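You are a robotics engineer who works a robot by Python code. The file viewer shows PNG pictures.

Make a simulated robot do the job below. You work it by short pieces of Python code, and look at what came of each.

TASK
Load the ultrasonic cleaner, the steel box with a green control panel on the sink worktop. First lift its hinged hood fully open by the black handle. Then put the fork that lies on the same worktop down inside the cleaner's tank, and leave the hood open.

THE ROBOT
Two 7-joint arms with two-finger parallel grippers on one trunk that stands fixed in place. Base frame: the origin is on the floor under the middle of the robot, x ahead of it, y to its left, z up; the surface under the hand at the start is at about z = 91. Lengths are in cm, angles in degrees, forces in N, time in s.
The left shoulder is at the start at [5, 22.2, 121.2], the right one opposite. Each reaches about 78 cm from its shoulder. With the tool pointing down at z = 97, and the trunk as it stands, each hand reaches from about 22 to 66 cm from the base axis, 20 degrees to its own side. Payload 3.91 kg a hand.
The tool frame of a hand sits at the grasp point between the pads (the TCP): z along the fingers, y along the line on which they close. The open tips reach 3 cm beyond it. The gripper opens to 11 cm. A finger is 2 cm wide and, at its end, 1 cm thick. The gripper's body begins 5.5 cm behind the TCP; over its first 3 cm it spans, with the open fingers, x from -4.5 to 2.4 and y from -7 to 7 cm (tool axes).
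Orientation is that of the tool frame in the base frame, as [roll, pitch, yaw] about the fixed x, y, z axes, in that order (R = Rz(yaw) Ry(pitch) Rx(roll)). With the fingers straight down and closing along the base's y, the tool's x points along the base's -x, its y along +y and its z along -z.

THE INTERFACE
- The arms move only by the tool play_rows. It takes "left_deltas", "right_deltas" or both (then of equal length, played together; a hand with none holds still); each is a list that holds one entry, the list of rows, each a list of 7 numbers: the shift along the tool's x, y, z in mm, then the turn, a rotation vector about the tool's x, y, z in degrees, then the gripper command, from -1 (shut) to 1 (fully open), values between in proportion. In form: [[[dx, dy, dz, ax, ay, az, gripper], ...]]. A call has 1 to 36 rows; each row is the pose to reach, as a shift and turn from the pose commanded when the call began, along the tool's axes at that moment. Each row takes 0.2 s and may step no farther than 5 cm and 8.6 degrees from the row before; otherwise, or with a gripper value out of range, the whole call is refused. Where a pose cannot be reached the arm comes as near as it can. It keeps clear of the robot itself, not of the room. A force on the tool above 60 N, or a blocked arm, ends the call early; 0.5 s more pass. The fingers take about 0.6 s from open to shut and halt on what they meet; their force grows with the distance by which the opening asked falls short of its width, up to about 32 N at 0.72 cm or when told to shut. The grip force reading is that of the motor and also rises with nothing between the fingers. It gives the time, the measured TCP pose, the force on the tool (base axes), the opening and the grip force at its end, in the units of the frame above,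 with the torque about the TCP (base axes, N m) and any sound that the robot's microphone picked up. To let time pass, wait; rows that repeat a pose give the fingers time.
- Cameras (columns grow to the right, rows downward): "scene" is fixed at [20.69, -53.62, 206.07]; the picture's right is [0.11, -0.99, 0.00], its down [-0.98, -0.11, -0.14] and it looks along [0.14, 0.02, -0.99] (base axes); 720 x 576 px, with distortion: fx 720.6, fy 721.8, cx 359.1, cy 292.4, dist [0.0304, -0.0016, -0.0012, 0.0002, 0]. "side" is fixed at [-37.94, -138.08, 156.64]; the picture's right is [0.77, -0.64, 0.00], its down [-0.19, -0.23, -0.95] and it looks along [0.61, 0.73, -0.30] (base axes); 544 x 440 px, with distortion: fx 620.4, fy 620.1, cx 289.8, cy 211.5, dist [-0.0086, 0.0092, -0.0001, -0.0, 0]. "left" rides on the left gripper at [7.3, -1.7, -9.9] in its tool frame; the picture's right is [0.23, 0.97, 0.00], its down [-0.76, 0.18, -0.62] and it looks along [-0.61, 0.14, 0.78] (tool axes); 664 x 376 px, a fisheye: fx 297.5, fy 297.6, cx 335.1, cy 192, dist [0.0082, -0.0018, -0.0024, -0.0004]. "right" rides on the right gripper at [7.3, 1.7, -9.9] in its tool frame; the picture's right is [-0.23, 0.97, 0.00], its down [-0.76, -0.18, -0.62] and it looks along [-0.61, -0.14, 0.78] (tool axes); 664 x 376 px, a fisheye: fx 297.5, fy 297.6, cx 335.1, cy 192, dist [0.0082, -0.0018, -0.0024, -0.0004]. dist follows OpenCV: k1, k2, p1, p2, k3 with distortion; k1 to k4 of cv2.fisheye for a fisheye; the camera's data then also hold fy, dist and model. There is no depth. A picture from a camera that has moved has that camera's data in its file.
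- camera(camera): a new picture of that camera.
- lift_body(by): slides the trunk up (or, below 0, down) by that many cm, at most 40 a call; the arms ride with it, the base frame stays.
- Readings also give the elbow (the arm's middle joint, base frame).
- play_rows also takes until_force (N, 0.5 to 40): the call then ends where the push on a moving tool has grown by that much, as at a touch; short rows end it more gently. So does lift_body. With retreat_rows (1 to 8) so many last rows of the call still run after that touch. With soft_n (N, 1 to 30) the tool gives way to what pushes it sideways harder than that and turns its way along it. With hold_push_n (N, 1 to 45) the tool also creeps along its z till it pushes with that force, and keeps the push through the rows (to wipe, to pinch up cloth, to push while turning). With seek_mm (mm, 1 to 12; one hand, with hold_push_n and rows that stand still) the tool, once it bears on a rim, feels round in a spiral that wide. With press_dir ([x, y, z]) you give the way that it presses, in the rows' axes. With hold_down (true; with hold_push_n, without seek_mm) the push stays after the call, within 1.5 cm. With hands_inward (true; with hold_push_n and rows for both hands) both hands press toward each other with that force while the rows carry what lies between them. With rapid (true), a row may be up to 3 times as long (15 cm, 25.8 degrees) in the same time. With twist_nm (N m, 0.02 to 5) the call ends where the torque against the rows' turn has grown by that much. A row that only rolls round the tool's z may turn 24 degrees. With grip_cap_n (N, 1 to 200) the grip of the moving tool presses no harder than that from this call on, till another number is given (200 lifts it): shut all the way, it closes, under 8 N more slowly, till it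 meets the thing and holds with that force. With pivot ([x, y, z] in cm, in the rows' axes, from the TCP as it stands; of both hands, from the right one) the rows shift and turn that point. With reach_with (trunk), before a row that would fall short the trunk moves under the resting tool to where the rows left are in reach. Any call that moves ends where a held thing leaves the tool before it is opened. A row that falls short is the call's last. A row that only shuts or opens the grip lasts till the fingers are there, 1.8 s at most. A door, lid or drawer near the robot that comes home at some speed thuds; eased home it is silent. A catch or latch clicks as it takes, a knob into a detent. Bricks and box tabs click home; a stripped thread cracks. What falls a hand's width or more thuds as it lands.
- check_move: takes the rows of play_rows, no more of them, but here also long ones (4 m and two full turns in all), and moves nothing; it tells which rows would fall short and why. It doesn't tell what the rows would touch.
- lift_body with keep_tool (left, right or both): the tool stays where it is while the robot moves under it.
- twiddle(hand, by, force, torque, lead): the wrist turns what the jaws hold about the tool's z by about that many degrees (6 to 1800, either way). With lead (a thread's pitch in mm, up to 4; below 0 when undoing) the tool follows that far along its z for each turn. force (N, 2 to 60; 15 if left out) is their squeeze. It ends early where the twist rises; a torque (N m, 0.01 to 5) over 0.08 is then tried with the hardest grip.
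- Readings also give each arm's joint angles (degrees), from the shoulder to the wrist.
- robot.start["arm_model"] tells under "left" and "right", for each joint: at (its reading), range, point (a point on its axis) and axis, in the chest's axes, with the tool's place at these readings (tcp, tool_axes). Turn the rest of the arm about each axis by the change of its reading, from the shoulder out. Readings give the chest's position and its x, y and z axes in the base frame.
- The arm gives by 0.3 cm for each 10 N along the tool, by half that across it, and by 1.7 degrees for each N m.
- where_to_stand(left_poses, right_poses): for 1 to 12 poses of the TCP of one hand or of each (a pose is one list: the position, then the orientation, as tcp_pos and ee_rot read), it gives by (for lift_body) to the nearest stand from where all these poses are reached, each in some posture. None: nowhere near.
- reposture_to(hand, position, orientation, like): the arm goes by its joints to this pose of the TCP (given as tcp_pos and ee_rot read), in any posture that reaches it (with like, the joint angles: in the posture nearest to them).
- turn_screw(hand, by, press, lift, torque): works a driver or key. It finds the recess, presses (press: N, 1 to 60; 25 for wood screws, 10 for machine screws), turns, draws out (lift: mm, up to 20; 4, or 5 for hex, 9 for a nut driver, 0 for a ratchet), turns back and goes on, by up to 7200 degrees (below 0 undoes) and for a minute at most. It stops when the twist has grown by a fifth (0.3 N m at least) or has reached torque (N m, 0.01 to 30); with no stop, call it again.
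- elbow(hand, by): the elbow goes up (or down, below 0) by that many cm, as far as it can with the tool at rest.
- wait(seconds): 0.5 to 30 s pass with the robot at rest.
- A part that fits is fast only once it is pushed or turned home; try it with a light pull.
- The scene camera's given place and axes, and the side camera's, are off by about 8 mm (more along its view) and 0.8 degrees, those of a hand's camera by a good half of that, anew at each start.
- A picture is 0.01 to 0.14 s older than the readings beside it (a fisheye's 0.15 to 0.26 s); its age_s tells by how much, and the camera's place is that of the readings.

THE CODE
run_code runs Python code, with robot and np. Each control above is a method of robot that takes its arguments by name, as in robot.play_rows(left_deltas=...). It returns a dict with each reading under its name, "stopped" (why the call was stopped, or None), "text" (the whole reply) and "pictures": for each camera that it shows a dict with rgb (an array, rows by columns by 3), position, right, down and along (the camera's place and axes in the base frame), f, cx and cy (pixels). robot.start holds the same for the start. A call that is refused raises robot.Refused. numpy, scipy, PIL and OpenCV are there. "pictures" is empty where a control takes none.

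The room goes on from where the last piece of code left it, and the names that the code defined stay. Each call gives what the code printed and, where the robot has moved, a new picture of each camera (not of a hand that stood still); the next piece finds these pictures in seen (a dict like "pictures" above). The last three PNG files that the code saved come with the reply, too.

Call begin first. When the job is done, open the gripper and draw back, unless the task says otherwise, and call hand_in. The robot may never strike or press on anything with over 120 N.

Request:
begin()

```text
The code runs in /workdir/runs/start0.
t: 0.0
left_tcp_pos: [27.74, -3.69, 132.82]
left_ee_rot: [-179.9, 0.1, -179.9]
left_ft_force: [0.4, 0.9, 0.1]
left_ft_torque: [-0.01, -0.02, 0.02]
left_grip_width: 11.0
left_grip_force: 0.1
left_joint angles: [139.7, 7.1, -85.1, 84.1, -40.8, 103.0, -94.6]
left_elbow: [24.09, 23.94, 144.07]
right_tcp_pos: [22.16, -26.05, 140.88]
right_ee_rot: [-179.9, 0.0, -180.0]
right_ft_force: [-0.2, -0.3, 0.0]
right_ft_torque: [-0.03, 0.0, 0.0]
right_grip_width: 10.99
right_grip_force: 0.1
right_joint angles: [15.7, 145.9, 29.3, 95.2, -21.9, 115.2, -149.9]
right_elbow: [-0.3, -38.03, 145.61]
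trunk travel left (down, up): [-45.4, 2.9]
chest position: [-0.01, 0.04, 121.23]
chest axes: [[1.0, 0.0, 0.0], [0.0, 1.0, 0.0], [0.0, 0.0, 1.0]]
at 0 s; pictures: scene, right, left, side
```

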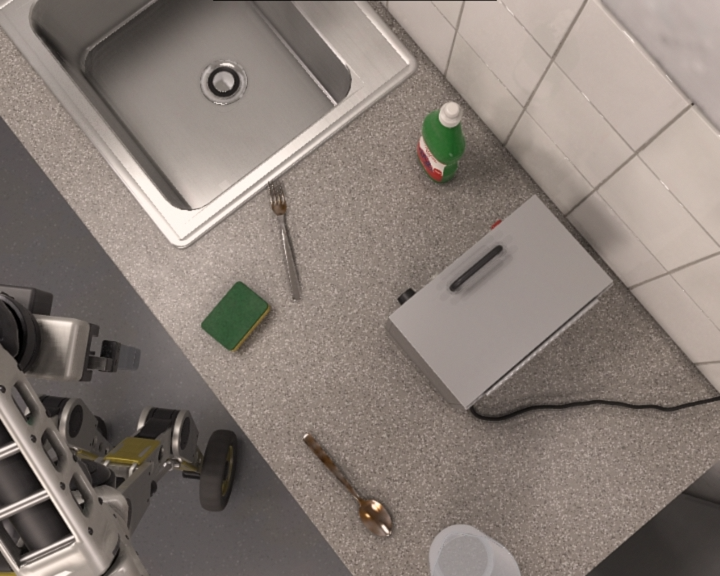

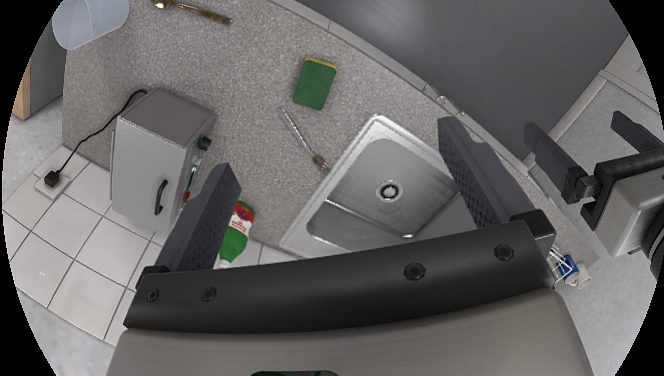

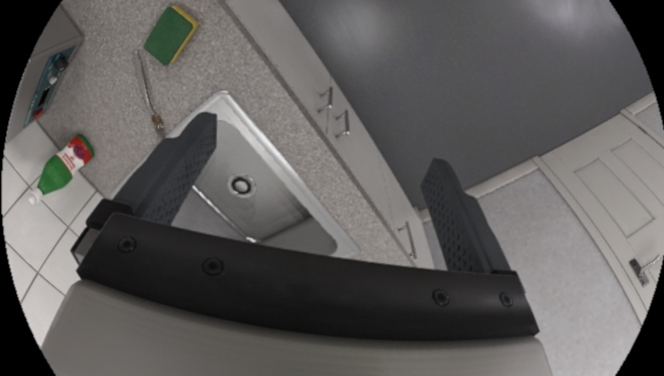

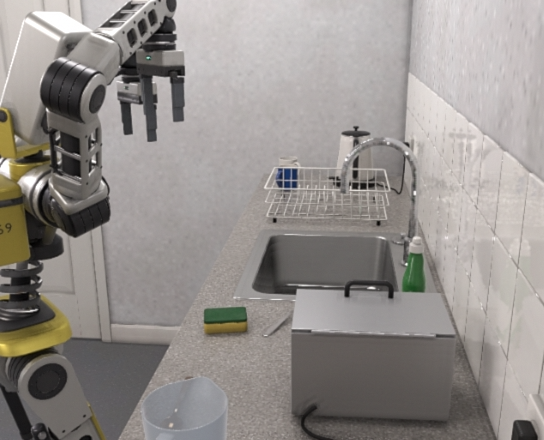

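```python
import numpy as np, cv2
from PIL import Image
from scipy.spatial.transform import Rotation as Rot
np.set_printoptions(precision=2, suppress=True, linewidth=150)
S0=robot.start
print(S0.keys())
for k,p in S0['pictures'].items():
    print(k,{a:(b if a!='rgb' else b.shape) for a,b in p.items()})
print(S0['arm_model'])
def crop(p,x0,y0,x1,y1,s,name,grid=10):
    im=p['rgb'] if isinstance(p,dict) else p
    c=cv2.resize(np.ascontiguousarray(im[y0:y1,x0:x1]),None,fx=s,fy=s,interpolation=cv2.INTER_CUBIC)
    if grid:
        for x in range((x0//grid+1)*grid,x1,grid):
            X=int((x-x0+0.5)*s); cv2.line(c,(X,0),(X,6),(255,255,0),1)
            if x%(2*grid)==0: cv2.putText(c,str(x),(X-12,18),0,0.4,(255,255,0),1)
        for y in range((y0//grid+1)*grid,y1,grid):
            Y=int((y-y0+0.5)*s); cv2.line(c,(0,Y),(6,Y),(255,255,0),1)
            if y%(2*grid)==0: cv2.putText(c,str(y),(8,Y+4),0,0.4,(255,255,0),1)
    Image.fromarray(c).save(name)
P0=S0['pictures']
crop(P0['scene'],370,170,630,430,4,'a.png')
crop(P0['side'],250,220,490,440,4,'b.png')
crop(P0['right'],90,60,350,270,4,'c.png')
```

```text
dict_keys(['stopped', 'text', 't', 'left_tcp_pos', 'left_ee_rot', 'left_ft_force', 'left_ft_torque', 'left_grip_width', 'left_grip_force', 'left_joint angles', 'left_elbow', 'right_tcp_pos', 'right_ee_rot', 'right_ft_force', 'right_ft_torque', 'right_grip_width', 'right_grip_force', 'right_joint angles', 'right_elbow', 'trunk travel left (down, up)', 'chest position', 'chest axes', 'pictures', 'arm_model'])
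scene {'position': array([ 20.69, -53.62, 206.07]), 'right': array([ 0.11, -0.99,  0.  ]), 'down': array([-0.98, -0.11, -0.14]), 'along': array([ 0.14,  0.02, -0.99]), 'f': 720.6, 'cx': 359.1, 'cy': 292.4, 'fy': 721.8, 'dist': array([ 0.03, -0.  , -0.  ,  0.  ,  0.  ]), 'model': 'radial', 'age_s': 0.024, 'rgb': (576, 720, 3)}
right {'position': array([ 14.7 , -24.38, 150.6 ]), 'right': array([0.23, 0.97, 0.  ]), 'down': array([ 0.76, -0.18,  0.62]), 'along': array([ 0.61, -0.14, -0.78]), 'f': 297.5, 'cx': 335.1, 'cy': 192.0, 'fy': 297.6, 'dist': array([ 0.01, -0.  , -0.  , -0.  ]), 'model': 'fisheye', 'age_s': 0.167, 'rgb': (376, 664, 3)}
left {'position': array([ 20.38,  -5.21, 142.83]), 'right': array([-0.23,  0.97, -0.  ]), 'down': array([0.76, 0.18, 0.62]), 'along': array([ 0.61,  0.14, -0.78]), 'f': 297.5, 'cx': 335.1, 'cy': 192.0, 'fy': 297.6, 'dist': array([ 0.01, -0.  , -0.  , -0.  ]), 'model': 'fisheye', 'age_s': 0.179, 'rgb': (376, 664, 3)}
side {'position': array([ -37.94, -138.08,  156.64]), 'right': array([ 0.77, -0.64,  0.  ]), 'down': array([-0.19, -0.23, -0.95]), 'along': array([ 0.61,  0.73, -0.3 ]), 'f': 620.4, 'cx': 289.8, 'cy': 211.5, 'fy': 620.1, 'dist': array([-0.01,  0.01, -0.  , -0.  ,  0.  ]), 'model': 'radial', 'age_s': 0.035, 'rgb': (440, 544, 3)}
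{'left': {'at': [139.66, 7.14, -85.05, 84.11, -40.83, 103.02, -94.62], 'range': [[-66.0, 170.0], [-23.0, 147.0], [-147.0, 147.0], [2.0, 144.0], [-164.0, 164.0], [-115.0, 115.0], [-172.0, 172.0]], 'point': [[5.0, 15.78, 0.0], [5.0, 22.22, 0.0], [10.74, 23.33, 6.75], [24.15, 23.94, 22.81], [26.16, 15.45, 26.37], [27.73, -3.56, 30.82], [27.73, -3.57, 25.32]], 'axis': [[0.0, -1.0, 0.0], [-0.7622, 0.0, 0.6474], [-0.6424, -0.1242, -0.7563], [0.7663, -0.0856, -0.6368], [-0.0803, 0.9706, -0.227], [0.9966, 0.0824, 0.0], [-0.0001, 0.0017, 1.0]], 'slides': [False, False, False, False, False, False, False], 'tcp': [27.73, -3.59, 11.82], 'tool_axes': [[-1.0, -0.0019, -0.0001], [-0.0019, 1.0, -0.0017], [0.0001, -0.0017, -1.0]]}, 'right': {'at': [15.74, 145.92, 29.25, 95.23, -21.91, 115.16, -149.85], 'range': [[-66.0, 170.0], [-23.0, 147.0], [-147.0, 147.0], [2.0, 144.0], [-164.0, 164.0], [-115.0, 115.0], [-172.0, 172.0]], 'point': [[5.0, -15.78, 0.0], [5.0, -22.22, 0.0], [2.99, -27.23, 7.12], [-0.16, -38.09, 24.73], [6.75, -34.95, 30.33], [22.08, -26.05, 38.66], [22.08, -26.05, 33.16]], 'axis': [[0.0, -1.0, 0.0], [-0.9625, 0.0, -0.2713], [-0.2247, -0.5603, 0.7972], [-0.6029, 0.7227, 0.3379], [0.7828, 0.4541, 0.4255], [-0.5019, 0.8649, 0.0002], [0.0002, 0.0004, -1.0]], 'slides': [False, False, False, False, False, False, False], 'tcp': [22.08, -26.05, 19.66], 'tool_axes': [[-1.0, 0.0004, -0.0002], [0.0004, 1.0, 0.0004], [0.0002, 0.0004, -1.0]]}}
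at 0 s; pictures: a.png, b.png, c.png
```

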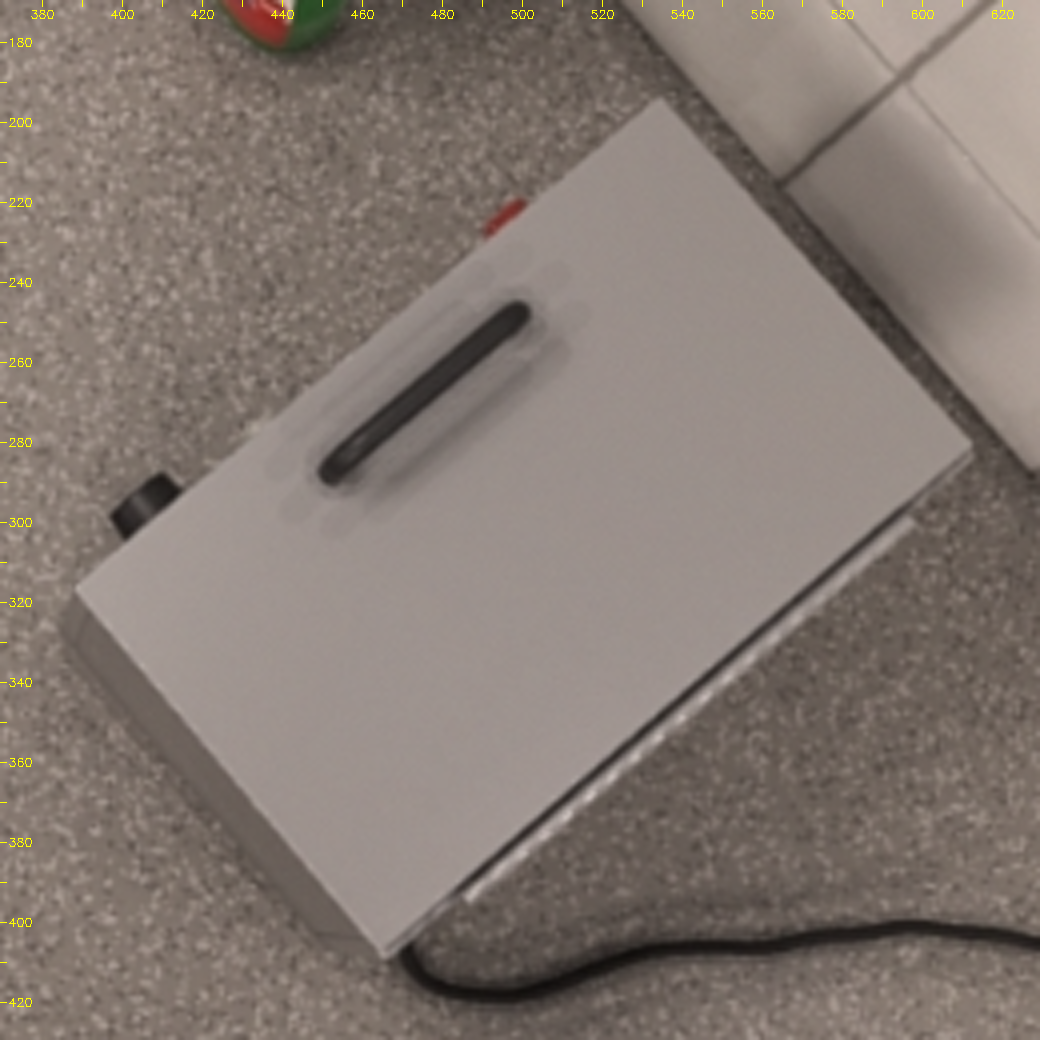

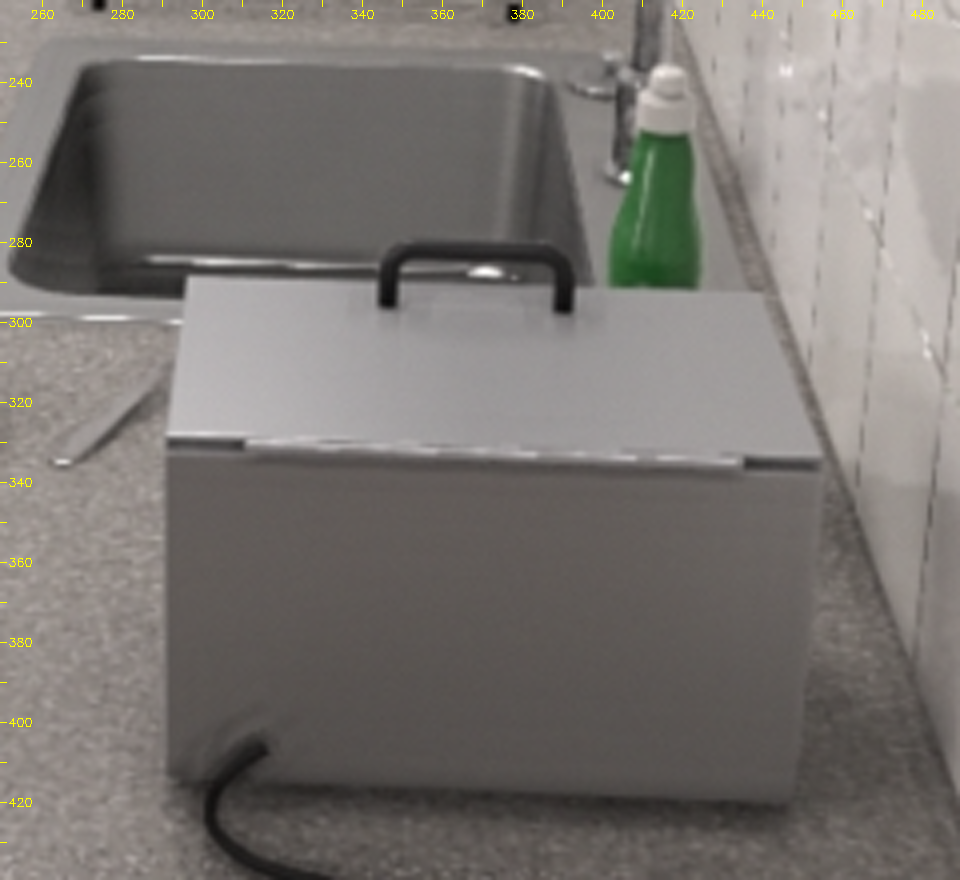

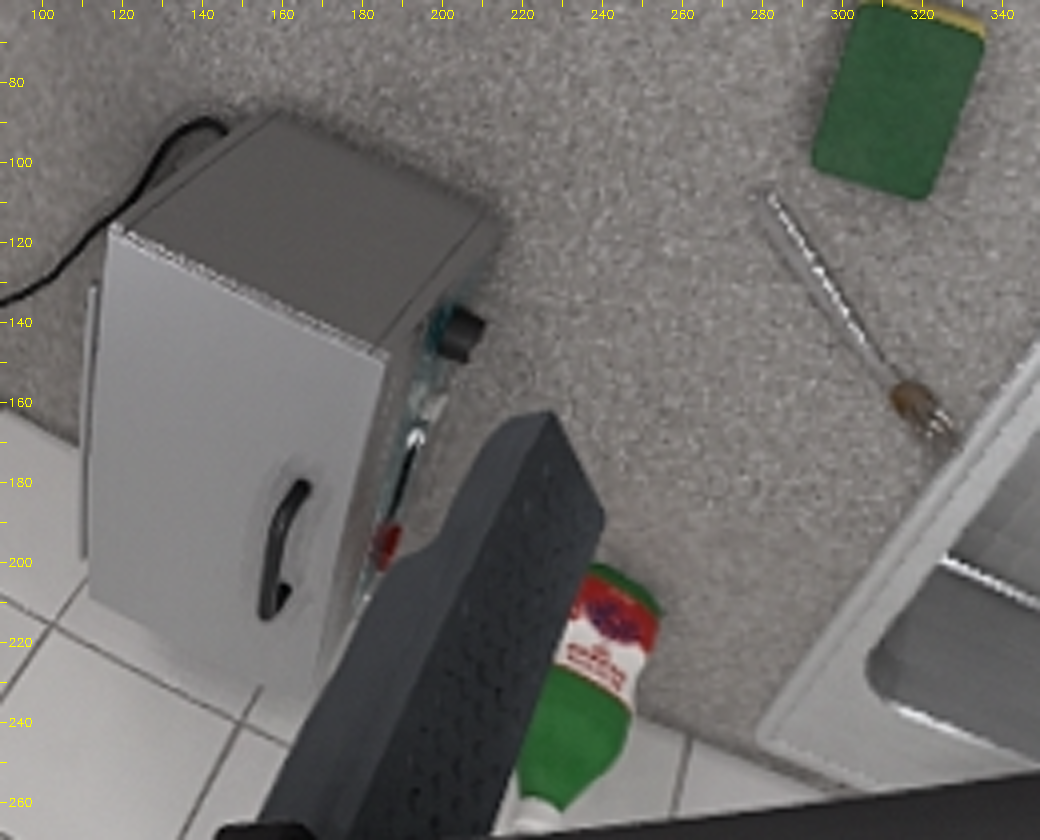

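```python
def camR(p):
    R=np.array([p['right'],p['down'],p['along']],float).T
    U,s,Vt=np.linalg.svd(R); return U@Vt
def Kof(p): return np.array([[p['f'],0,p['cx']],[0,p.get('fy',p['f']),p['cy']],[0,0,1.]])
def ray(p,u,v):
    pt=np.array([[[u,v]]],float)
    if p['model']=='fisheye': n=cv2.fisheye.undistortPoints(pt,Kof(p),np.array(p['dist'],float))[0,0]
    else: n=cv2.undistortPoints(pt,Kof(p),np.array(p['dist'],float))[0,0]
    d=camR(p)@np.array([n[0],n[1],1.]); return np.array(p['position'],float),d/np.linalg.norm(d)
def proj(p,X):
    X=np.atleast_2d(np.array(X,float)); c=(X-p['position'])@camR(p)
    if p['model']=='fisheye':
        r=np.hypot(c[:,0],c[:,1]); th=np.arctan2(r,c[:,2]); k=p['dist']
        td=th*(1+k[0]*th**2+k[1]*th**4+k[2]*th**6+k[3]*th**8)
        return np.c_[p['f']*td*c[:,0]/r+p['cx'],p['fy']*td*c[:,1]/r+p['cy']]
    return cv2.projectPoints(c,np.zeros(3),np.zeros(3),Kof(p),np.array(p['dist'],float))[0][:,0]
def onz(p,u,v,z):
    o,d=ray(p,u,v); return o+d*(z-o[2])/d[2]
def tri(obs):
    A=np.zeros((3,3));b=np.zeros(3);rs=[]
    for p,u,v in obs:
        o,d=ray(p,u,v);M=np.eye(3)-np.outer(d,d);A+=M;b+=M@o;rs.append((o,M))
    X=np.linalg.solve(A,b); return X,np.array([np.linalg.norm(M@(X-o)) for o,M in rs])
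sc,sd,rt,lf=P0['scene'],P0['side'],P0['right'],P0['left']
print(sc['right'].tolist(), sc['down'].tolist())
pts={'FL':[(sc,388.5,316.5),(sd,296,289),(rt,185.5,149)],
'FR':[(sc,534.5,193.5),(sd,440,293)],
'BL':[(sc,465,407),(sd,291,328.5),(rt,116.5,117.5)],
'BR':[(sc,612.5,280.5),(sd,455,334),(rt,111.5,208.5)],
'hingeL':[(sc,486,394),(sd,310.5,330),(rt,112.5,131)],
'hingeR':[(sc,597,299.5),(sd,435,335),(rt,110,199)],
'hL':[(sc,452,287.5),(sd,346.5,283)],
'hR':[(sc,499,247.5),(sd,390,284)],
'hmid':[(sc,475.5,267.5),(sd,368.5,282),(rt,157.5,197)],
'forkend':[(sc,296.5,298),(sd,264.5,335),(rt,280,107)],
}
for k,o in pts.items(): print(k,*tri(o))
for uv in [(296.5,298),(275,182),(281,216),(236,282),(271,308),(234,350),(201,326),(440,180),(183,246)]: print(uv,onz(sc,*uv,91))
for uv in [(280,107),(328,169),(312,154)]: print(uv,onz(rt,*uv,91))
print('wall',onz(sc,500,140,91),onz(sc,700,370,91))
crop(sc,190,160,330,360,5,'a.png')
crop(lf,0,0,240,220,4,'b.png')
```

```text
[0.1146, -0.9934, 0.0] [-0.9835, -0.1135, -0.1409]
FL [ 31.92 -56.24 107.53] [0.23 0.22 0.35]
FR [ 51.27 -74.8  107.52] [0.12 0.12]
BL [ 21.08 -67.77 107.58] [0.38 0.22 0.5 ]
BR [ 40.39 -86.2  107.57] [0.34 0.24 0.33]
hingeL [ 23.1  -70.4  107.74] [0.36 0.27 0.51]
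hingeR [ 37.64 -84.29 107.56] [0.4  0.22 0.45]
hL [ 36.49 -64.51 110.17] [0.19 0.19]
hR [ 42.42 -70.1  110.25] [0.09 0.09]
hmid [ 39.51 -67.14 110.13] [0.16 0.34 0.35]
forkend [ 35.25 -41.63  90.45] [0.31 0.12 0.4 ]
(296.5, 298) [ 34.9  -41.83  91.  ]
(275, 182) [ 53.58 -35.88  91.  ]
(281, 216) [ 48.01 -37.6   91.  ]
(236, 282) [ 36.36 -31.8   91.  ]
(271, 308) [ 32.82 -37.96  91.  ]
(234, 350) [ 25.48 -33.    91.  ]
(201, 326) [ 28.67 -27.23  91.  ]
(440, 180) [ 57.03 -62.84  91.  ]
(183, 246) [ 41.22 -22.45  91.  ]
(280, 107) [ 35.47 -41.41  91.  ]
(328, 169) [ 53.65 -35.25  91.  ]
(312, 154) [ 48.66 -37.87  91.  ]
wall [ 64.93 -72.02  91.  ] [  30.83 -106.59   91.  ]
at 0 s; pictures: a.png, b.png
```

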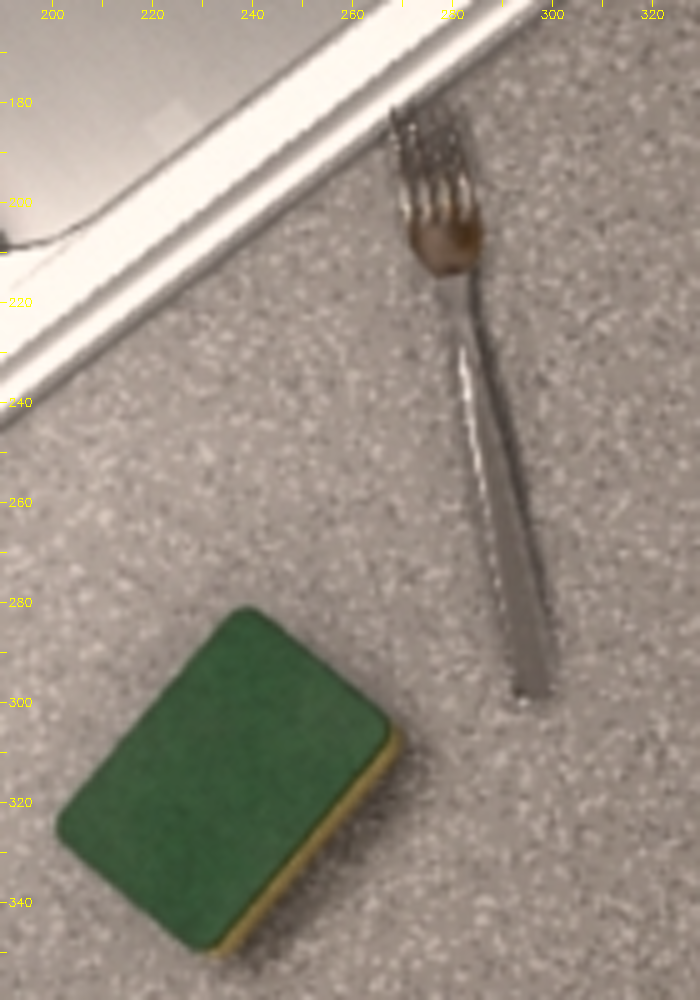

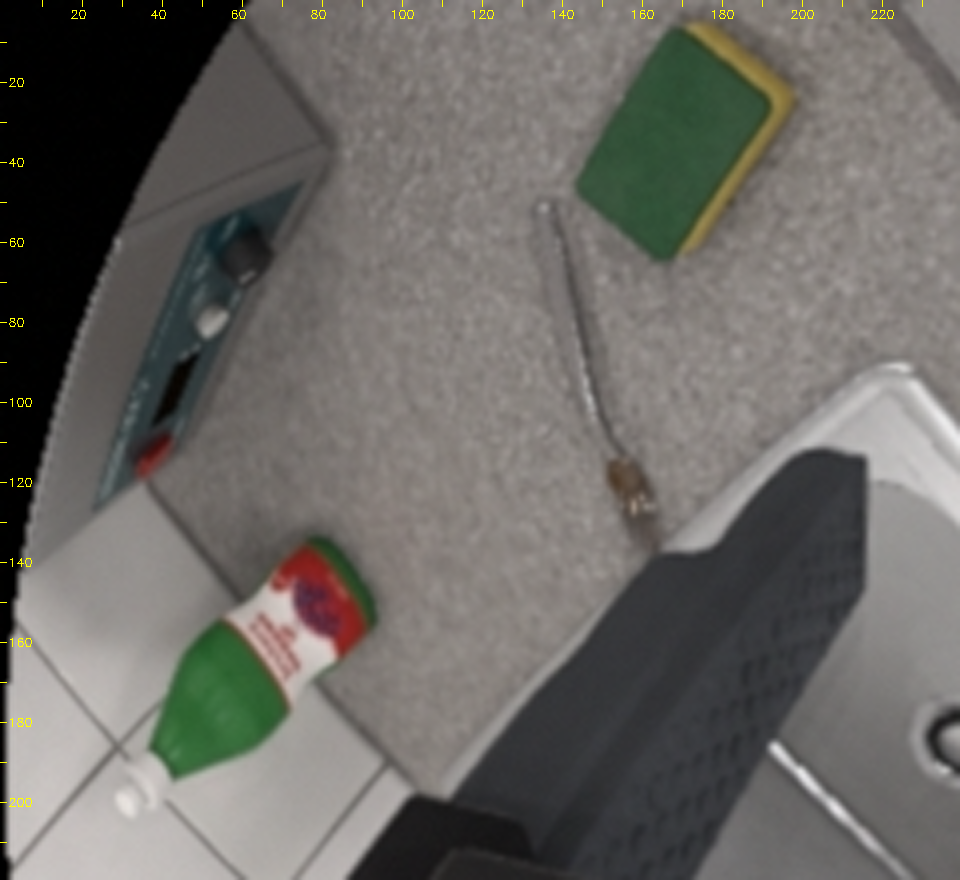

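```python
from scipy.optimize import least_squares
AM=S0['arm_model']
def fk(q,hand='right',chest=np.array([0,0,121.23])):
    m=AM[hand]; R=np.eye(3); t=np.zeros(3); pts=[]
    for i in range(7):
        ax=np.array(m['axis'][i]);ax=ax/np.linalg.norm(ax);p=np.array(m['point'][i])
        pts.append(R@p+t+chest)
        Ri=Rot.from_rotvec(ax*np.radians(q[i]-m['at'][i])).as_matrix()
        t=t+R@(p-Ri@p); R=R@Ri
    return R@np.array(m['tcp'])+t+chest, R@np.array(m['tool_axes']).T, np.array(pts)
def ik(P,R,q0,hand='right',chest=np.array([0,0,121.23]),w=0.002):
    rg=np.array(AM[hand]['range'])
    def res(q):
        p,r,_=fk(q,hand,chest)
        return np.r_[p-P,Rot.from_matrix(r@R.T).as_rotvec()*30,w*(q-q0)]
    s=least_squares(res,np.clip(q0,rg[:,0]+3.1,rg[:,1]-3.1),bounds=(rg[:,0]+3,rg[:,1]-3),max_nfev=60)
    return s.x,np.linalg.norm(s.fun[:6])
Z=np.array([0,0,1.])
A=np.array([0.722,-0.692,0]);A/=np.linalg.norm(A);F=np.cross(Z,A)
H=np.array([30.37,-77.35,107.6]); HB=np.array([39.5,-67.2,110.3])
print(A,F,(HB-H)@A,(HB-H)@F)
def lidR(th): return Rot.from_rotvec(A*np.radians(th)).as_matrix()
def gripR(phi,top=True):
    z=A*np.cos(np.radians(phi))-Z*np.sin(np.radians(phi))
    x=(A*np.sin(np.radians(phi))+Z*np.cos(np.radians(phi)))*(1 if top else -1)
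    return np.c_[x,np.cross(z,x),z]
def eul(R): return Rot.from_matrix(R).as_euler('xyz',degrees=True)
def Rof(e): return Rot.from_euler('xyz',e,degrees=True).as_matrix()
print('jug',tri([(sc,474,565),(sd,185,398)]))
rng=np.random.default_rng(0)
for top in (True,False):
  for phi in (30,45):
    R0=gripR(phi,top);p0=HB-R0[:,2]*1.0
    for q0 in ([40,50,0,70,0,0,0],[40,50,0,70,0,0,150],[40,50,0,70,0,0,-150]):
        q=np.array(q0,float);out=[]
        for th in (0,25,50,75,100,115):
            q,e=ik(H+lidR(th)@(p0-H),lidR(th)@R0,q); out.append((th,q.round(0),round(e,2),fk(q)[2][3].round(0)))
        print(top,phi,q0)
        for o in (out[0],out[2],out[4],out[5]): print('   ',*o)
```

```text
[ 0.72 -0.69  0.  ] [ 0.69  0.72 -0.  ] -0.43190803998751215 13.64525028883655
jug (array([ -0.42, -71.04, 105.31]), array([0.74, 0.74]))
True 30 [40, 50, 0, 70, 0, 0, 0]
    0 [ -7. 133. -44. 103.   7. -22. -35.] 0.0 [  9. -45. 140.]
    50 [ 41. 125. -66.  87.  16.  16. -30.] 0.0 [ -5. -48. 133.]
    100 [ 67. 114. -93.  56.  41.  51. -14.] 0.0 [ -5. -50. 125.]
    115 [  77.  109. -108.   45.   51.   60.   -7.] 0.0 [ -3. -51. 122.]
True 30 [40, 50, 0, 70, 0, 0, 150]
    0 [ 26.  29.  51. 103.   9. -82. 169.] 0.0 [ 17. -38.  99.]
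    50 [  69.   37.   73.   86.    7. -103.  169.] 0.0 [ 26. -42. 114.]
    100 [123.  62.  98.  56. -33. -97. 169.] 0.0 [ 15. -49. 128.]
    115 [167.  74.  96.  47. -64. -85. 169.] 0.36 [  7. -51. 127.]
True 30 [40, 50, 0, 70, 0, 0, -150]
    0 [   2.   47.   44.  103.   25.  -74. -165.] 0.0 [  7. -45. 102.]
    50 [  19.   51.   65.   87.   51.  -84. -157.] 0.0 [ 12. -47. 105.]
    100 [  30.   59.   88.   56.   63.  -86. -149.] 0.0 [ 12. -49. 110.]
    115 [  29.   62.   98.   45.   65.  -84. -147.] 0.0 [ 11. -49. 110.]
True 45 [40, 50, 0, 70, 0, 0, 0]
    0 [  15.  117.  -38.   94. -102.   35.   56.] 0.0 [  3. -49. 134.]
    50 [ 69. 112. -66.  71. -42.  47.  11.] 0.0 [ -4. -50. 125.]
    100 [ 125.   95. -129.   11.   11.   84.    3.] 0.13 [  5. -52. 120.]
    115 [ 159.  100. -144.    8.    2.   85.   10.] 1.78 [  5. -52. 117.]
True 45 [40, 50, 0, 70, 0, 0, 150]
    0 [ 36.  35.  46.  94.   4. -98. 169.] 0.0 [ 20. -41. 103.]
    50 [  74.   46.   68.   70.    4. -112.  169.] 0.1 [ 24. -45. 117.]
    100 [167.  79. 100.  28. -80. -91. 169.] 0.97 [  6. -52. 125.]
    115 [167.  81.  99.  36. -68. -94. 169.] 3.77 [  6. -52. 124.]
True 45 [40, 50, 0, 70, 0, 0, -150]
    0 [  36.  108.  -46.   94.   71.  -47. -130.] 0.0 [  1. -51. 128.]
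    50 [  78.  111.  -69.   71.  131.  -49. -166.] 0.0 [ -4. -51. 124.]
    100 [ 167.  100. -106.   17.  126.  -84. -169.] 0.26 [  5. -52. 118.]
    115 [ 167.  101. -122.    8.  152.  -85. -168.] 1.77 [  5. -52. 117.]
False 30 [40, 50, 0, 70, 0, 0, 0]
    0 [ 11.  40.  46. 103.  19. -78.   6.] 0.0 [ 11. -43. 100.]
    50 [ 31.  48.  65.  86.  43. -90.  17.] 0.0 [ 15. -45. 106.]
    100 [ 41.  59.  90.  56.  52. -91.  27.] 0.0 [ 14. -49. 111.]
    115 [ 40.  63. 101.  45.  52. -89.  30.] 0.0 [ 12. -50. 112.]
False 30 [40, 50, 0, 70, 0, 0, 150]
    0 [  1. 127. -44. 103.  19. -23. 125.] 0.0 [  6. -47. 138.]
    50 [ 35. 126. -66.  87.  32.  18. 138.] 0.0 [ -4. -47. 135.]
    100 [ 55. 114. -92.  56.  52.  54. 162.] 0.0 [ -3. -50. 127.]
    115 [  51.  107. -103.   45.   73.   67.  169.] 0.0 [ -0. -51. 125.]
False 30 [40, 50, 0, 70, 0, 0, -150]
    0 [  44.  110.  -60.  103. -141.   38. -102.] 0.0 [ -0. -51. 128.]
    50 [  86.  117.  -79.   87.  -67.   28. -148.] 0.0 [ -7. -50. 122.]
    100 [ 126.  117.  -98.   56.  -30.   48. -161.] 0.0 [ -4. -50. 114.]
    115 [ 136.  116. -104.   45.  -23.   54. -160.] 0.0 [ -2. -50. 113.]
False 45 [40, 50, 0, 70, 0, 0, 0]
    0 [ 20.  48.  39.  94.  23. -94.   7.] 0.0 [ 13. -45. 104.]
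    50 [  41.   57.   60.   71.   44. -102.   12.] 0.0 [ 15. -48. 111.]
    100 [ 36.  82.  96.   8.  55. -92.   8.] 0.11 [  6. -52. 120.]
    115 [ 14.  79. 115.   8.  69. -90.  14.] 1.78 [  5. -52. 117.]
False 45 [40, 50, 0, 70, 0, 0, 150]
    0 [ 27. 111. -42.  94.  73. -42.  52.] 0.0 [  2. -50. 131.]
    50 [ 74. 112. -68.  71. 135. -48.  12.] 0.0 [ -4. -51. 125.]
    100 [ 150.   96. -125.   11.  161.  -84.    6.] 0.13 [  5. -52. 119.]
    115 [ 166.  101. -125.    8.  156.  -85.   12.] 1.78 [  5. -52. 117.]
False 45 [40, 50, 0, 70, 0, 0, -150]
    0 [  11.  120.  -38.   94. -100.   31. -123.] 0.0 [  4. -49. 135.]
    50 [  70.  112.  -67.   71.  -43.   47. -169.] 0.0 [ -4. -50. 125.]
    100 [ 167.  100. -106.   17.  -54.   84. -169.] 0.27 [  5. -52. 118.]
    115 [ 167.  101. -122.    8.  -28.   85. -168.] 1.78 [  5. -52. 117.]
at 0 s; pictures: none, as the robot has not moved
```

```python
PHI=33
RG=gripR(PHI,True)
Pv=HB-RG[:,2]*9+Z*8
qv,e=ik(Pv,RG,np.array([-7,130,-44,103,7,-22,-35.]))
print(Pv,eul(RG),qv,e)
qs=np.array(S0['right_joint angles'])
for s in np.linspace(0,1,7):
    p,r,pts=fk(qs+(qv-qs)*s); print(p,r[:,2],pts[3],pts[5])
def show(r,h='right'):
    print('t',r.get('t'),'stopped',r['stopped'],'pos',r[h+'_tcp_pos'],'rot',r[h+'_ee_rot'],'F',r[h+'_ft_force'],'T',r[h+'_ft_torque'],'w',r[h+'_grip_width'],'gf',r[h+'_grip_force'],'q',r[h+'_joint angles'],'el',r[h+'_elbow'],'chest',r.get('chest position'))
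r=robot.reposture_to(hand='right',position=Pv.tolist(),orientation=eul(RG).tolist(),like=qv.tolist())
print(r['text'])
```

```text
[ 34.05 -61.98 123.2 ] [180.   -57.   -43.78] [  22.86  144.    -44.49  112.59   75.7   -24.46 -109.3 ] 0.0050925410774879795
[ 22.08 -26.05 140.9 ] [-0.  0. -1.] [ -0.14 -38.1  145.96] [ 22.09 -26.05 159.9 ]
[ 27.48 -22.19 139.57] [ 0.13  0.43 -0.89] [ -0.4  -38.56 145.6 ] [ 25.06 -30.44 156.51]
[ 34.   -21.72 141.11] [ 0.37  0.7  -0.6 ] [ -0.73 -39.05 145.19] [ 26.9  -35.1  152.57]
[ 40.85 -27.31 142.77] [ 0.7   0.65 -0.28] [ -1.13 -39.53 144.74] [ 27.54 -39.75 148.17]
[ 45.05 -38.78 141.02] [ 0.95  0.28 -0.13] [ -1.59 -40.01 144.26] [ 26.98 -44.11 143.43]
[ 43.21 -52.29 134.02] [ 0.94 -0.23 -0.24] [ -2.12 -40.45 143.75] [ 25.27 -47.92 138.5 ]
[ 34.05 -61.98 123.2 ] [ 0.61 -0.58 -0.54] [ -2.72 -40.85 143.21] [ 22.54 -50.95 133.54]
t: 3.7
left_tcp_pos: [27.75, -3.69, 132.83]
left_ee_rot: [-179.9, 0.1, -179.9]
left_ft_force: [-0.7, 0.6, 0.2]
left_ft_torque: [0.0, -0.01, 0.0]
left_grip_width: 11.0
left_grip_force: 0.0
left_joint angles: [139.7, 7.1, -85.0, 84.1, -40.8, 103.1, -94.6]
left_elbow: [24.09, 23.94, 144.07]
right_tcp_pos: [34.04, -61.91, 123.24]
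right_ee_rot: [-179.9, -56.9, -43.9]
right_ft_force: [-0.1, -0.2, -0.1]
right_ft_torque: [-0.01, 0.02, 0.03]
right_grip_width: 10.99
right_grip_force: 0.1
right_joint angles: [22.8, 144.2, -44.4, 112.6, 76.0, -24.4, -109.3]
right_elbow: [-2.64, -40.83, 142.94]
trunk travel left (down, up): [-45.4, 2.9]
chest position: [0.0, 0.04, 121.22]
chest axes: [[1.0, 0.0, -0.0001], [0.0, 1.0, 0.0], [0.0001, 0.0, 1.0]]
at 4 s; pictures: scene, right, side
```

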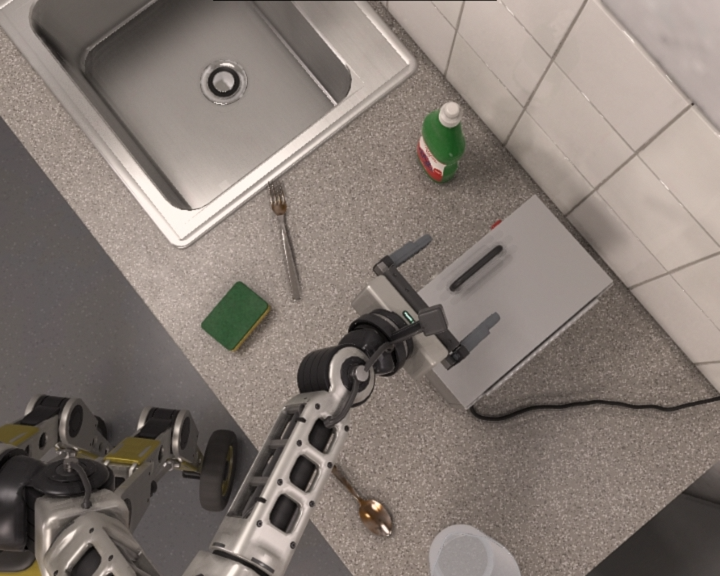

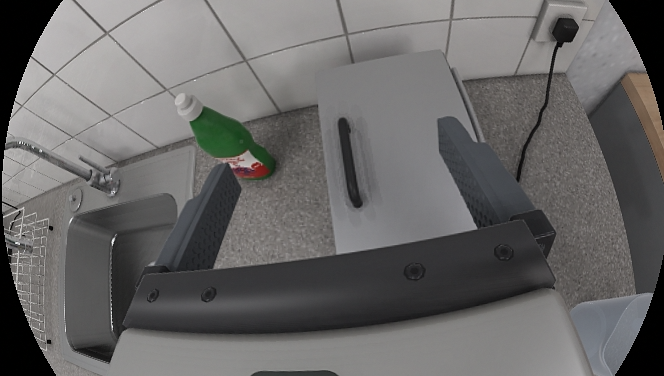

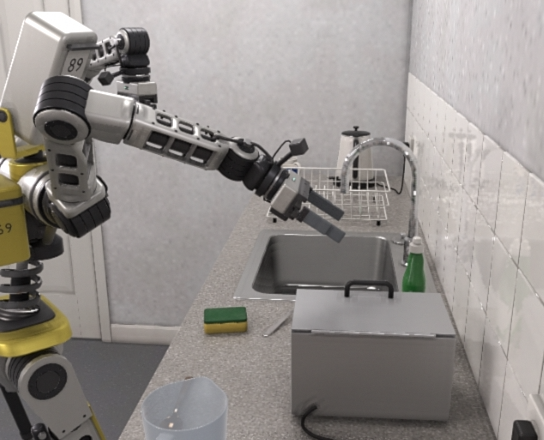

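```python
last=r
P1=dict(seen)
def pose(r,h='right'): return np.array(r[h+'_tcp_pos']),Rof(r[h+'_ee_rot'])
def tips(r,h='right'):
    p,R=pose(r,h);w=r[h+'_grip_width']/2
    return np.array([p+R@np.array([x,s*(w+d),3]) for s in(-1,1) for x in(-1,1) for d in (0,1)])
def over(p,X,x0,y0,x1,y1,s,name,grid=10):
    crop(p,x0,y0,x1,y1,s,name,grid); c=np.array(Image.open(name))
    for u,v in proj(p,X): cv2.circle(c,(int((u-x0+.5)*s),int((v-y0+.5)*s)),2,(255,0,0),-1)
    Image.fromarray(c).save(name)
XP=np.array([tri(o)[0] for o in pts.values()])
X=np.r_[XP,tips(r)]
over(P1['right'],X,190,30,510,240,4,'a.png')
over(P1['scene'],X,370,210,530,370,6,'b.png')
over(P1['side'],X,280,180,420,320,6,'c.png')
```

```text
Traceback (most recent call last):
  File "code5", line 12, in <module>
    XP=np.array([tri(o)[0] for o in pts.values()])
                                    ^^^^^^^^^^
AttributeError: 'numpy.ndarray' object has no attribute 'values'
at 4 s; pictures: none, as the robot has not moved
```

```python
XP=np.array([[31.92,-56.24,107.53],[51.27,-74.8,107.52],[21.08,-67.77,107.58],[40.39,-86.2,107.57],[23.1,-70.4,107.74],[37.64,-84.29,107.56],[36.49,-64.51,110.17],[42.42,-70.1,110.25],[39.51,-67.14,110.13]])
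X=np.r_[XP,tips(r)]
over(P1['right'],X,190,30,510,240,4,'a.png')
over(P1['scene'],X,370,210,530,370,6,'b.png')
over(P1['side'],X,280,180,420,320,6,'c.png')
```

```text
at 4 s; pictures: a.png, b.png, c.png
```

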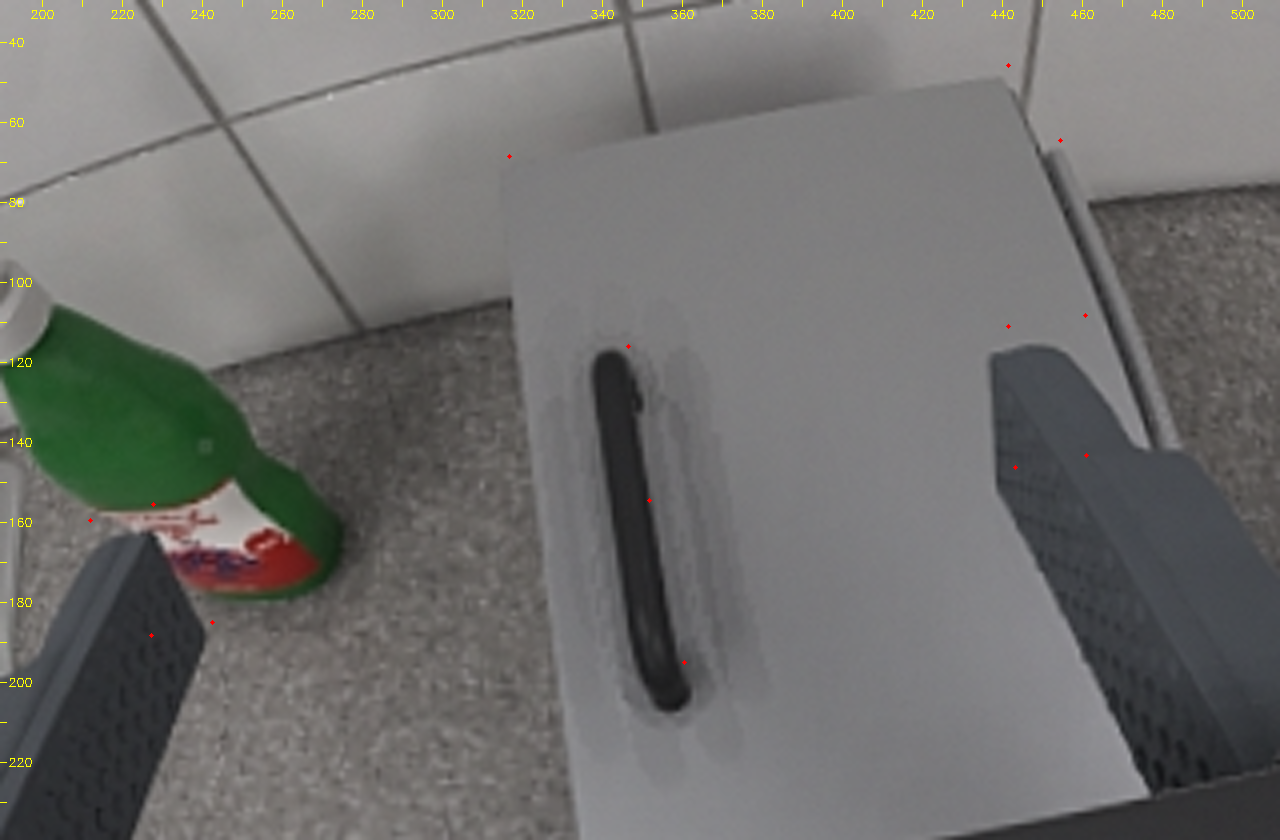

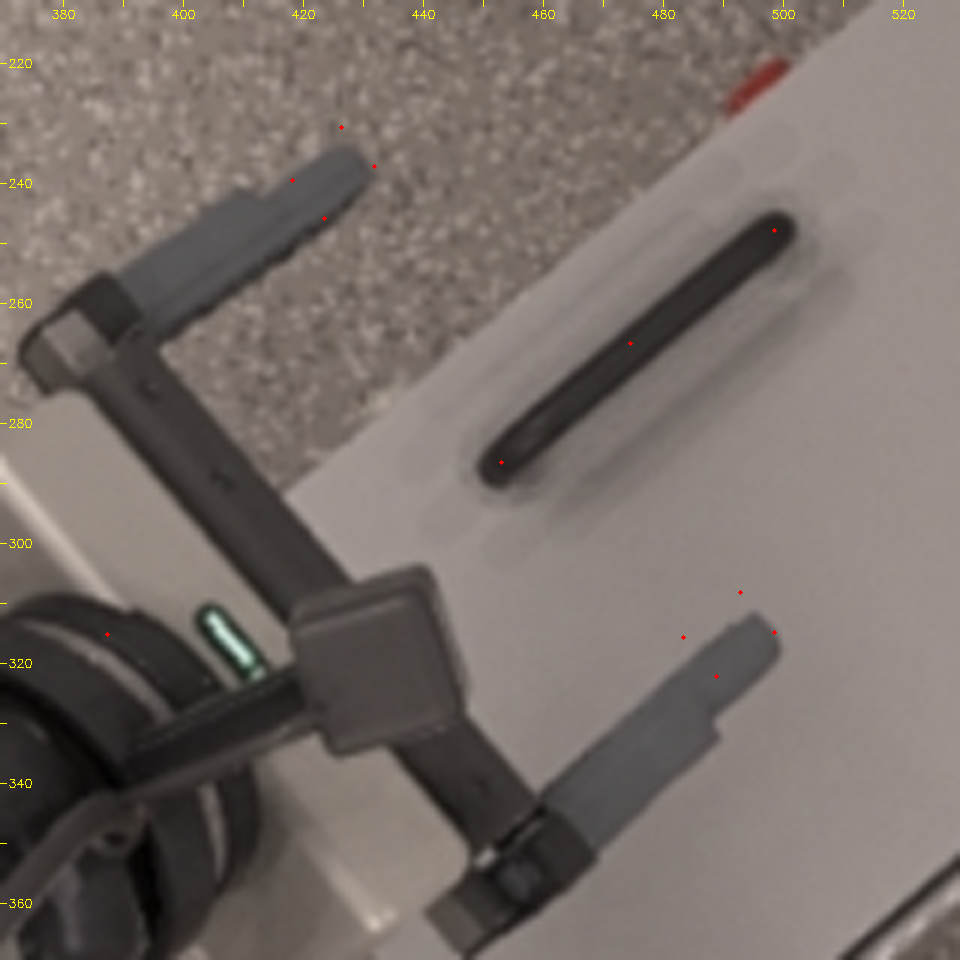

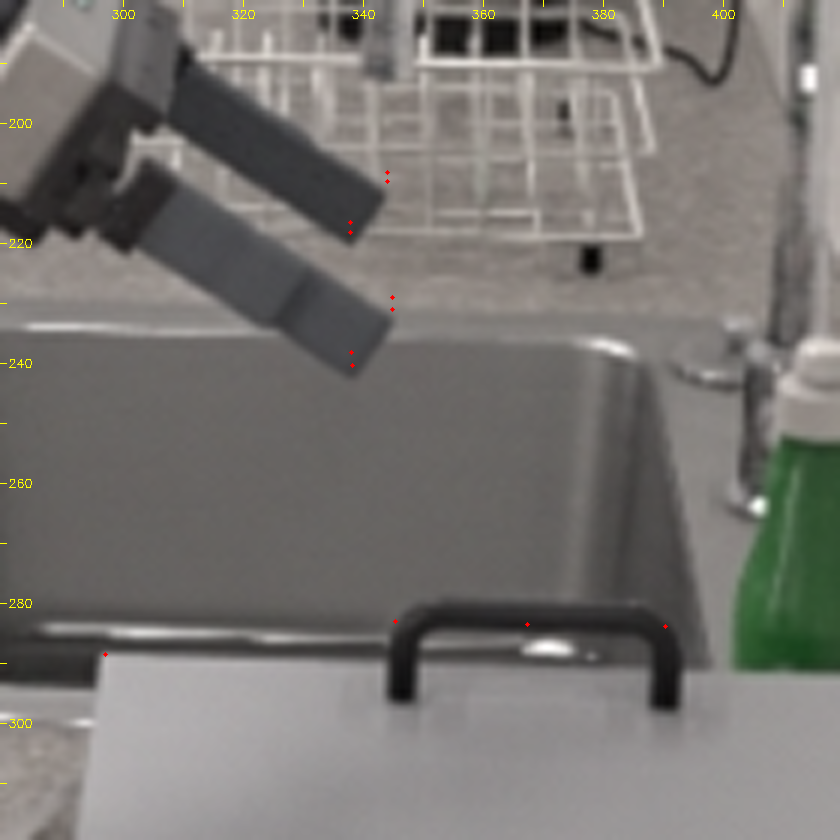

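```python
def corr(p,c):
    q=dict(p);R=camR(p);R2=R@Rot.from_rotvec(np.radians(c[3:])).as_matrix()
    q['position']=np.array(p['position'])+R@c[:3];q['right'],q['down'],q['along']=R2.T
    return q
p1,R1=pose(last)
T=lambda x,y,z:p1+R1@np.array([x,y,z])
known=[('right',P1['right'],T(1,-5.5,3),(227.5,162.5)),('right',P1['right'],T(-1,-5.5,3),(241,189.5)),
('right',P1['right'],T(1,5.5,3),(437,118)),('right',P1['right'],T(-1,5.5,3),(438.5,152)),
('scene',sc,T(1,-6,3),(429.5,236.3)),('scene',sc,T(1,6,3),(497.5,314)),
('side',sd,T(1,-5.5,3),(343.5,212.3)),('side',sd,T(-1,-5.5,3),(338,220)),('side',sd,T(1,6.2,3),(345,233)),('side',sd,T(-1,6.2,3),(338.3,242.3))]
def model(m):
    cx,cy,yaw,L,W,zt,hf,hz,hl,bf,bz,bl=m
    a=np.array([np.cos(np.radians(yaw)),np.sin(np.radians(yaw)),0]);f=np.cross(Z,a);c=np.array([cx,cy,zt])
    return dict(FL=c-a*L/2+f*W/2,FR=c+a*L/2+f*W/2,BL=c-a*L/2-f*W/2,BR=c+a*L/2-f*W/2,
     gL=c-a*hl+f*hf+Z*hz,gR=c+a*hl+f*hf+Z*hz,pL=c-a*bl+f*bf,pR=c+a*bl+f*bf,hmid=c+f*bf+Z*bz,hL=c+f*bf+Z*(bz-.3)-a*(bl-.2),hR=c+f*bf+Z*(bz-.3)+a*(bl-.2)),a,f
r1=P1['right']
obs=[('scene',sc,'FL',(388.5,316.5)),('scene',sc,'FR',(534.5,193.5)),('scene',sc,'BL',(465,407.5)),('scene',sc,'BR',(612.5,280.5)),('scene',sc,'gL',(486,394)),('scene',sc,'gR',(597,299.5)),('scene',sc,'hmid',(475.5,267.5)),('scene',sc,'hL',(452,287.3)),('scene',sc,'hR',(498.8,247.5)),
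('side',sd,'FL',(296,289)),('side',sd,'FR',(440,293)),('side',sd,'BL',(291,328.5)),('side',sd,'BR',(455,334)),('side',sd,'gL',(310.5,330)),('side',sd,'gR',(435,335)),('side',sd,'hmid',(368.5,282.2)),('side',sd,'pL',(346.4,296)),('side',sd,'pR',(390.2,297.3)),
('right',rt,'FL',(185.5,149)),('right',rt,'BL',(116.5,117.5)),('right',rt,'BR',(111.5,208.5)),('right',rt,'gL',(112.5,131)),('right',rt,'gR',(110,199)),
('right',r1,'FR',(314.5,71)),('right',r1,'BR',(439.5,48.7)),('right',r1,'gR',(452.5,67.5)),('right',r1,'hR',(342,121)),('right',r1,'hL',(355,199))]
names=['scene','side','right']
def resid(x):
    C={n:x[6*i:6*i+6] for i,n in enumerate(names)};M,_,_=model(x[18:]);o=[]
    for n,p,X,uv in known:o+=list((proj(corr(p,C[n]),X)[0]-uv)/(1.5 if n=='right' else .8))
    for n,p,k,uv in obs:o+=list((proj(corr(p,C[n]),M[k])[0]-uv)/(1.2 if n=='right' else .7))
    for n in names:
        s=.55 if n=='right' else 1;o+=list(C[n]/(s*np.array([.5,.5,.8,.5,.5,.5])))
    return np.array(o)
x0=np.r_[np.zeros(18),36.2,-71.2,-43.8,26.8,15.8,107.5,-8.4,0,10,5.3,2.7,4.3]
s=least_squares(resid,x0);print(s.x[:18].reshape(3,6),s.x[18:]);print(s.fun)
CAL={n:s.x[6*i:6*i+6] for i,n in enumerate(names)}
M,A,F=model(s.x[18:]);print(M,A,F)
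H=(M['gL']+M['gR'])/2;HB=M['hmid'];print(H,HB,(HB-H)@F,(HB-H)@Z)
print(np.sqrt(np.diag(np.linalg.inv(s.jac.T@s.jac)))[18:])
```

```text
[[ 0.51 -0.28  0.32  0.05 -0.41  0.31]
 [ 0.07 -0.15 -0.03  0.11 -0.05 -0.04]
 [ 0.19 -0.26 -0.36  0.04 -0.15 -0.02]] [ 36.1  -70.99 -43.61  26.73  15.86 107.87  -8.45   0.05  10.02   5.36   2.52   4.26]
[ 0.03 -0.71  0.66  0.37 -0.15  0.09  0.04  0.3   0.64  0.05 -0.06  0.05  0.87 -0.57  0.1   0.36  0.01 -0.4  -0.08 -0.49 -1.2   1.59 -0.79  1.37
 -0.77  0.56 -0.69  0.02 -0.23  0.88 -0.67 -0.73  1.6  -1.81  2.07 -1.96  0.24 -0.06  0.47 -0.55 -0.89 -0.43 -0.38  0.08  0.2  -0.12  0.58  0.65
 -0.31 -0.7   0.12  2.46 -2.29 -0.26  1.75 -0.18 -0.01  0.65 -0.5  -0.35  0.04  0.5  -0.19 -0.42 -0.32  0.25 -0.4   0.78  0.61 -0.11  0.62 -0.02
 -0.12 -0.52 -0.57 -0.76  1.01 -0.56  0.4   0.1  -0.82  0.62  0.14 -0.3  -0.04  0.23 -0.09 -0.08  0.7  -0.95 -0.81  0.14 -0.55 -0.08]
{'FL': array([ 31.9 , -56.03, 107.87]), 'FR': array([ 51.25, -74.47, 107.87]), 'BL': array([ 20.96, -67.52, 107.87]), 'BR': array([ 40.31, -85.96, 107.87]), 'gL': array([ 23.02, -70.2 , 107.92]), 'gR': array([ 37.54, -84.02, 107.92]), 'pL': array([ 36.71, -64.17, 107.87]), 'pR': array([ 42.89, -70.05, 107.87]), 'hmid': array([ 39.8 , -67.11, 110.39]), 'hL': array([ 36.86, -64.31, 110.09]), 'hR': array([ 42.75, -69.92, 110.09])} [ 0.72 -0.69  0.  ] [ 0.69  0.72 -0.  ]
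[ 30.28 -77.11 107.92] [ 39.8  -67.11 110.39] 13.808001717183705 2.466605550271737
[0.07 0.07 0.23 0.14 0.1  0.11 0.08 0.1  0.07 0.07 0.12 0.05]
at 4 s; pictures: none, as the robot has not moved
```

```python
RG=gripR(PHI,True)
cmd={'right':(Pv.copy(),Rof([180,-57,-43.78]))}
def mkrows(poses,g,h='right'):
    p0,R0=cmd[h];rows=[]
    for i,(p,R) in enumerate(poses):
        gi=g[i] if hasattr(g,'__len__') else g
        rows.append(list(R0.T@(p-p0)*10)+list(Rot.from_matrix(R0.T@R).as_rotvec(degrees=True))+[gi])
    return [[float(v) for v in r] for r in rows]
def line(p0,R0,p1,R1,step=2.0,astep=5.0,nmin=1,ease=True):
    rv=Rot.from_matrix(R0.T@R1).as_rotvec()
    n=max(nmin,int(np.ceil(max(np.linalg.norm(p1-p0)/step,np.degrees(np.linalg.norm(rv))/astep))))
    ss=np.linspace(0,1,n+1)[1:]
    if ease: ss=0.6*ss+0.4*(1-np.cos(np.pi*ss))/2
    return [(p0+(p1-p0)*s,R0@Rot.from_rotvec(rv*s).as_matrix()) for s in ss]
def play(poses,g,h='right',**kw):
    global last
    r=robot.play_rows(**{h+'_deltas':[mkrows(poses,g,h)]},**kw);last=r
    if r['stopped'] or 'soft_n' in kw: cmd[h]=pose(r,h)
    else: cmd[h]=poses[-1]
    show(r,h)
    ex=[l for l in r['text'].split('\n') if not l.startswith(('left_','right_','t:','trunk travel','chest'))]
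    if ex: print(ex)
    return r
def goto(p,R,g,h='right',step=2.0,astep=5.0,nmin=1,**kw):
    return play(line(*cmd[h],np.array(p,float),R,step,astep,nmin),g,h,**kw)
gw=lambda w:w/11*2-1
PG=HB+Z*0.7-A*1.0
r=goto(PG+Z*3.5,RG,gw(4.5),step=1.5)
print(PG+Z*3.5)
c=robot.camera(camera='right')['pictures']['right']
over(corr(c,CAL['right']),np.r_[np.array(list(M.values())),tips(r)],220,40,480,300,4,'a.png')
```

```text
t 5.8 stopped None pos [38.97, -66.32, 114.57] rot [180.0, -56.9, -43.8] F [-1.0, 0.1, -0.4] T [0.0, 0.01, -0.02] w 4.49 gf 0.1 q [21.6, 120.4, -43.1, 101.1, 54.8, -31.5, -103.2] el [1.43, -48.66, 134.87] chest [-0.01, 0.04, 121.25]
["right joints allow a turn about the tool's z of: [300.0, -180.0]"]
[ 39.08 -66.42 114.59]
at 6 s; pictures: scene, right, side, a.png
```

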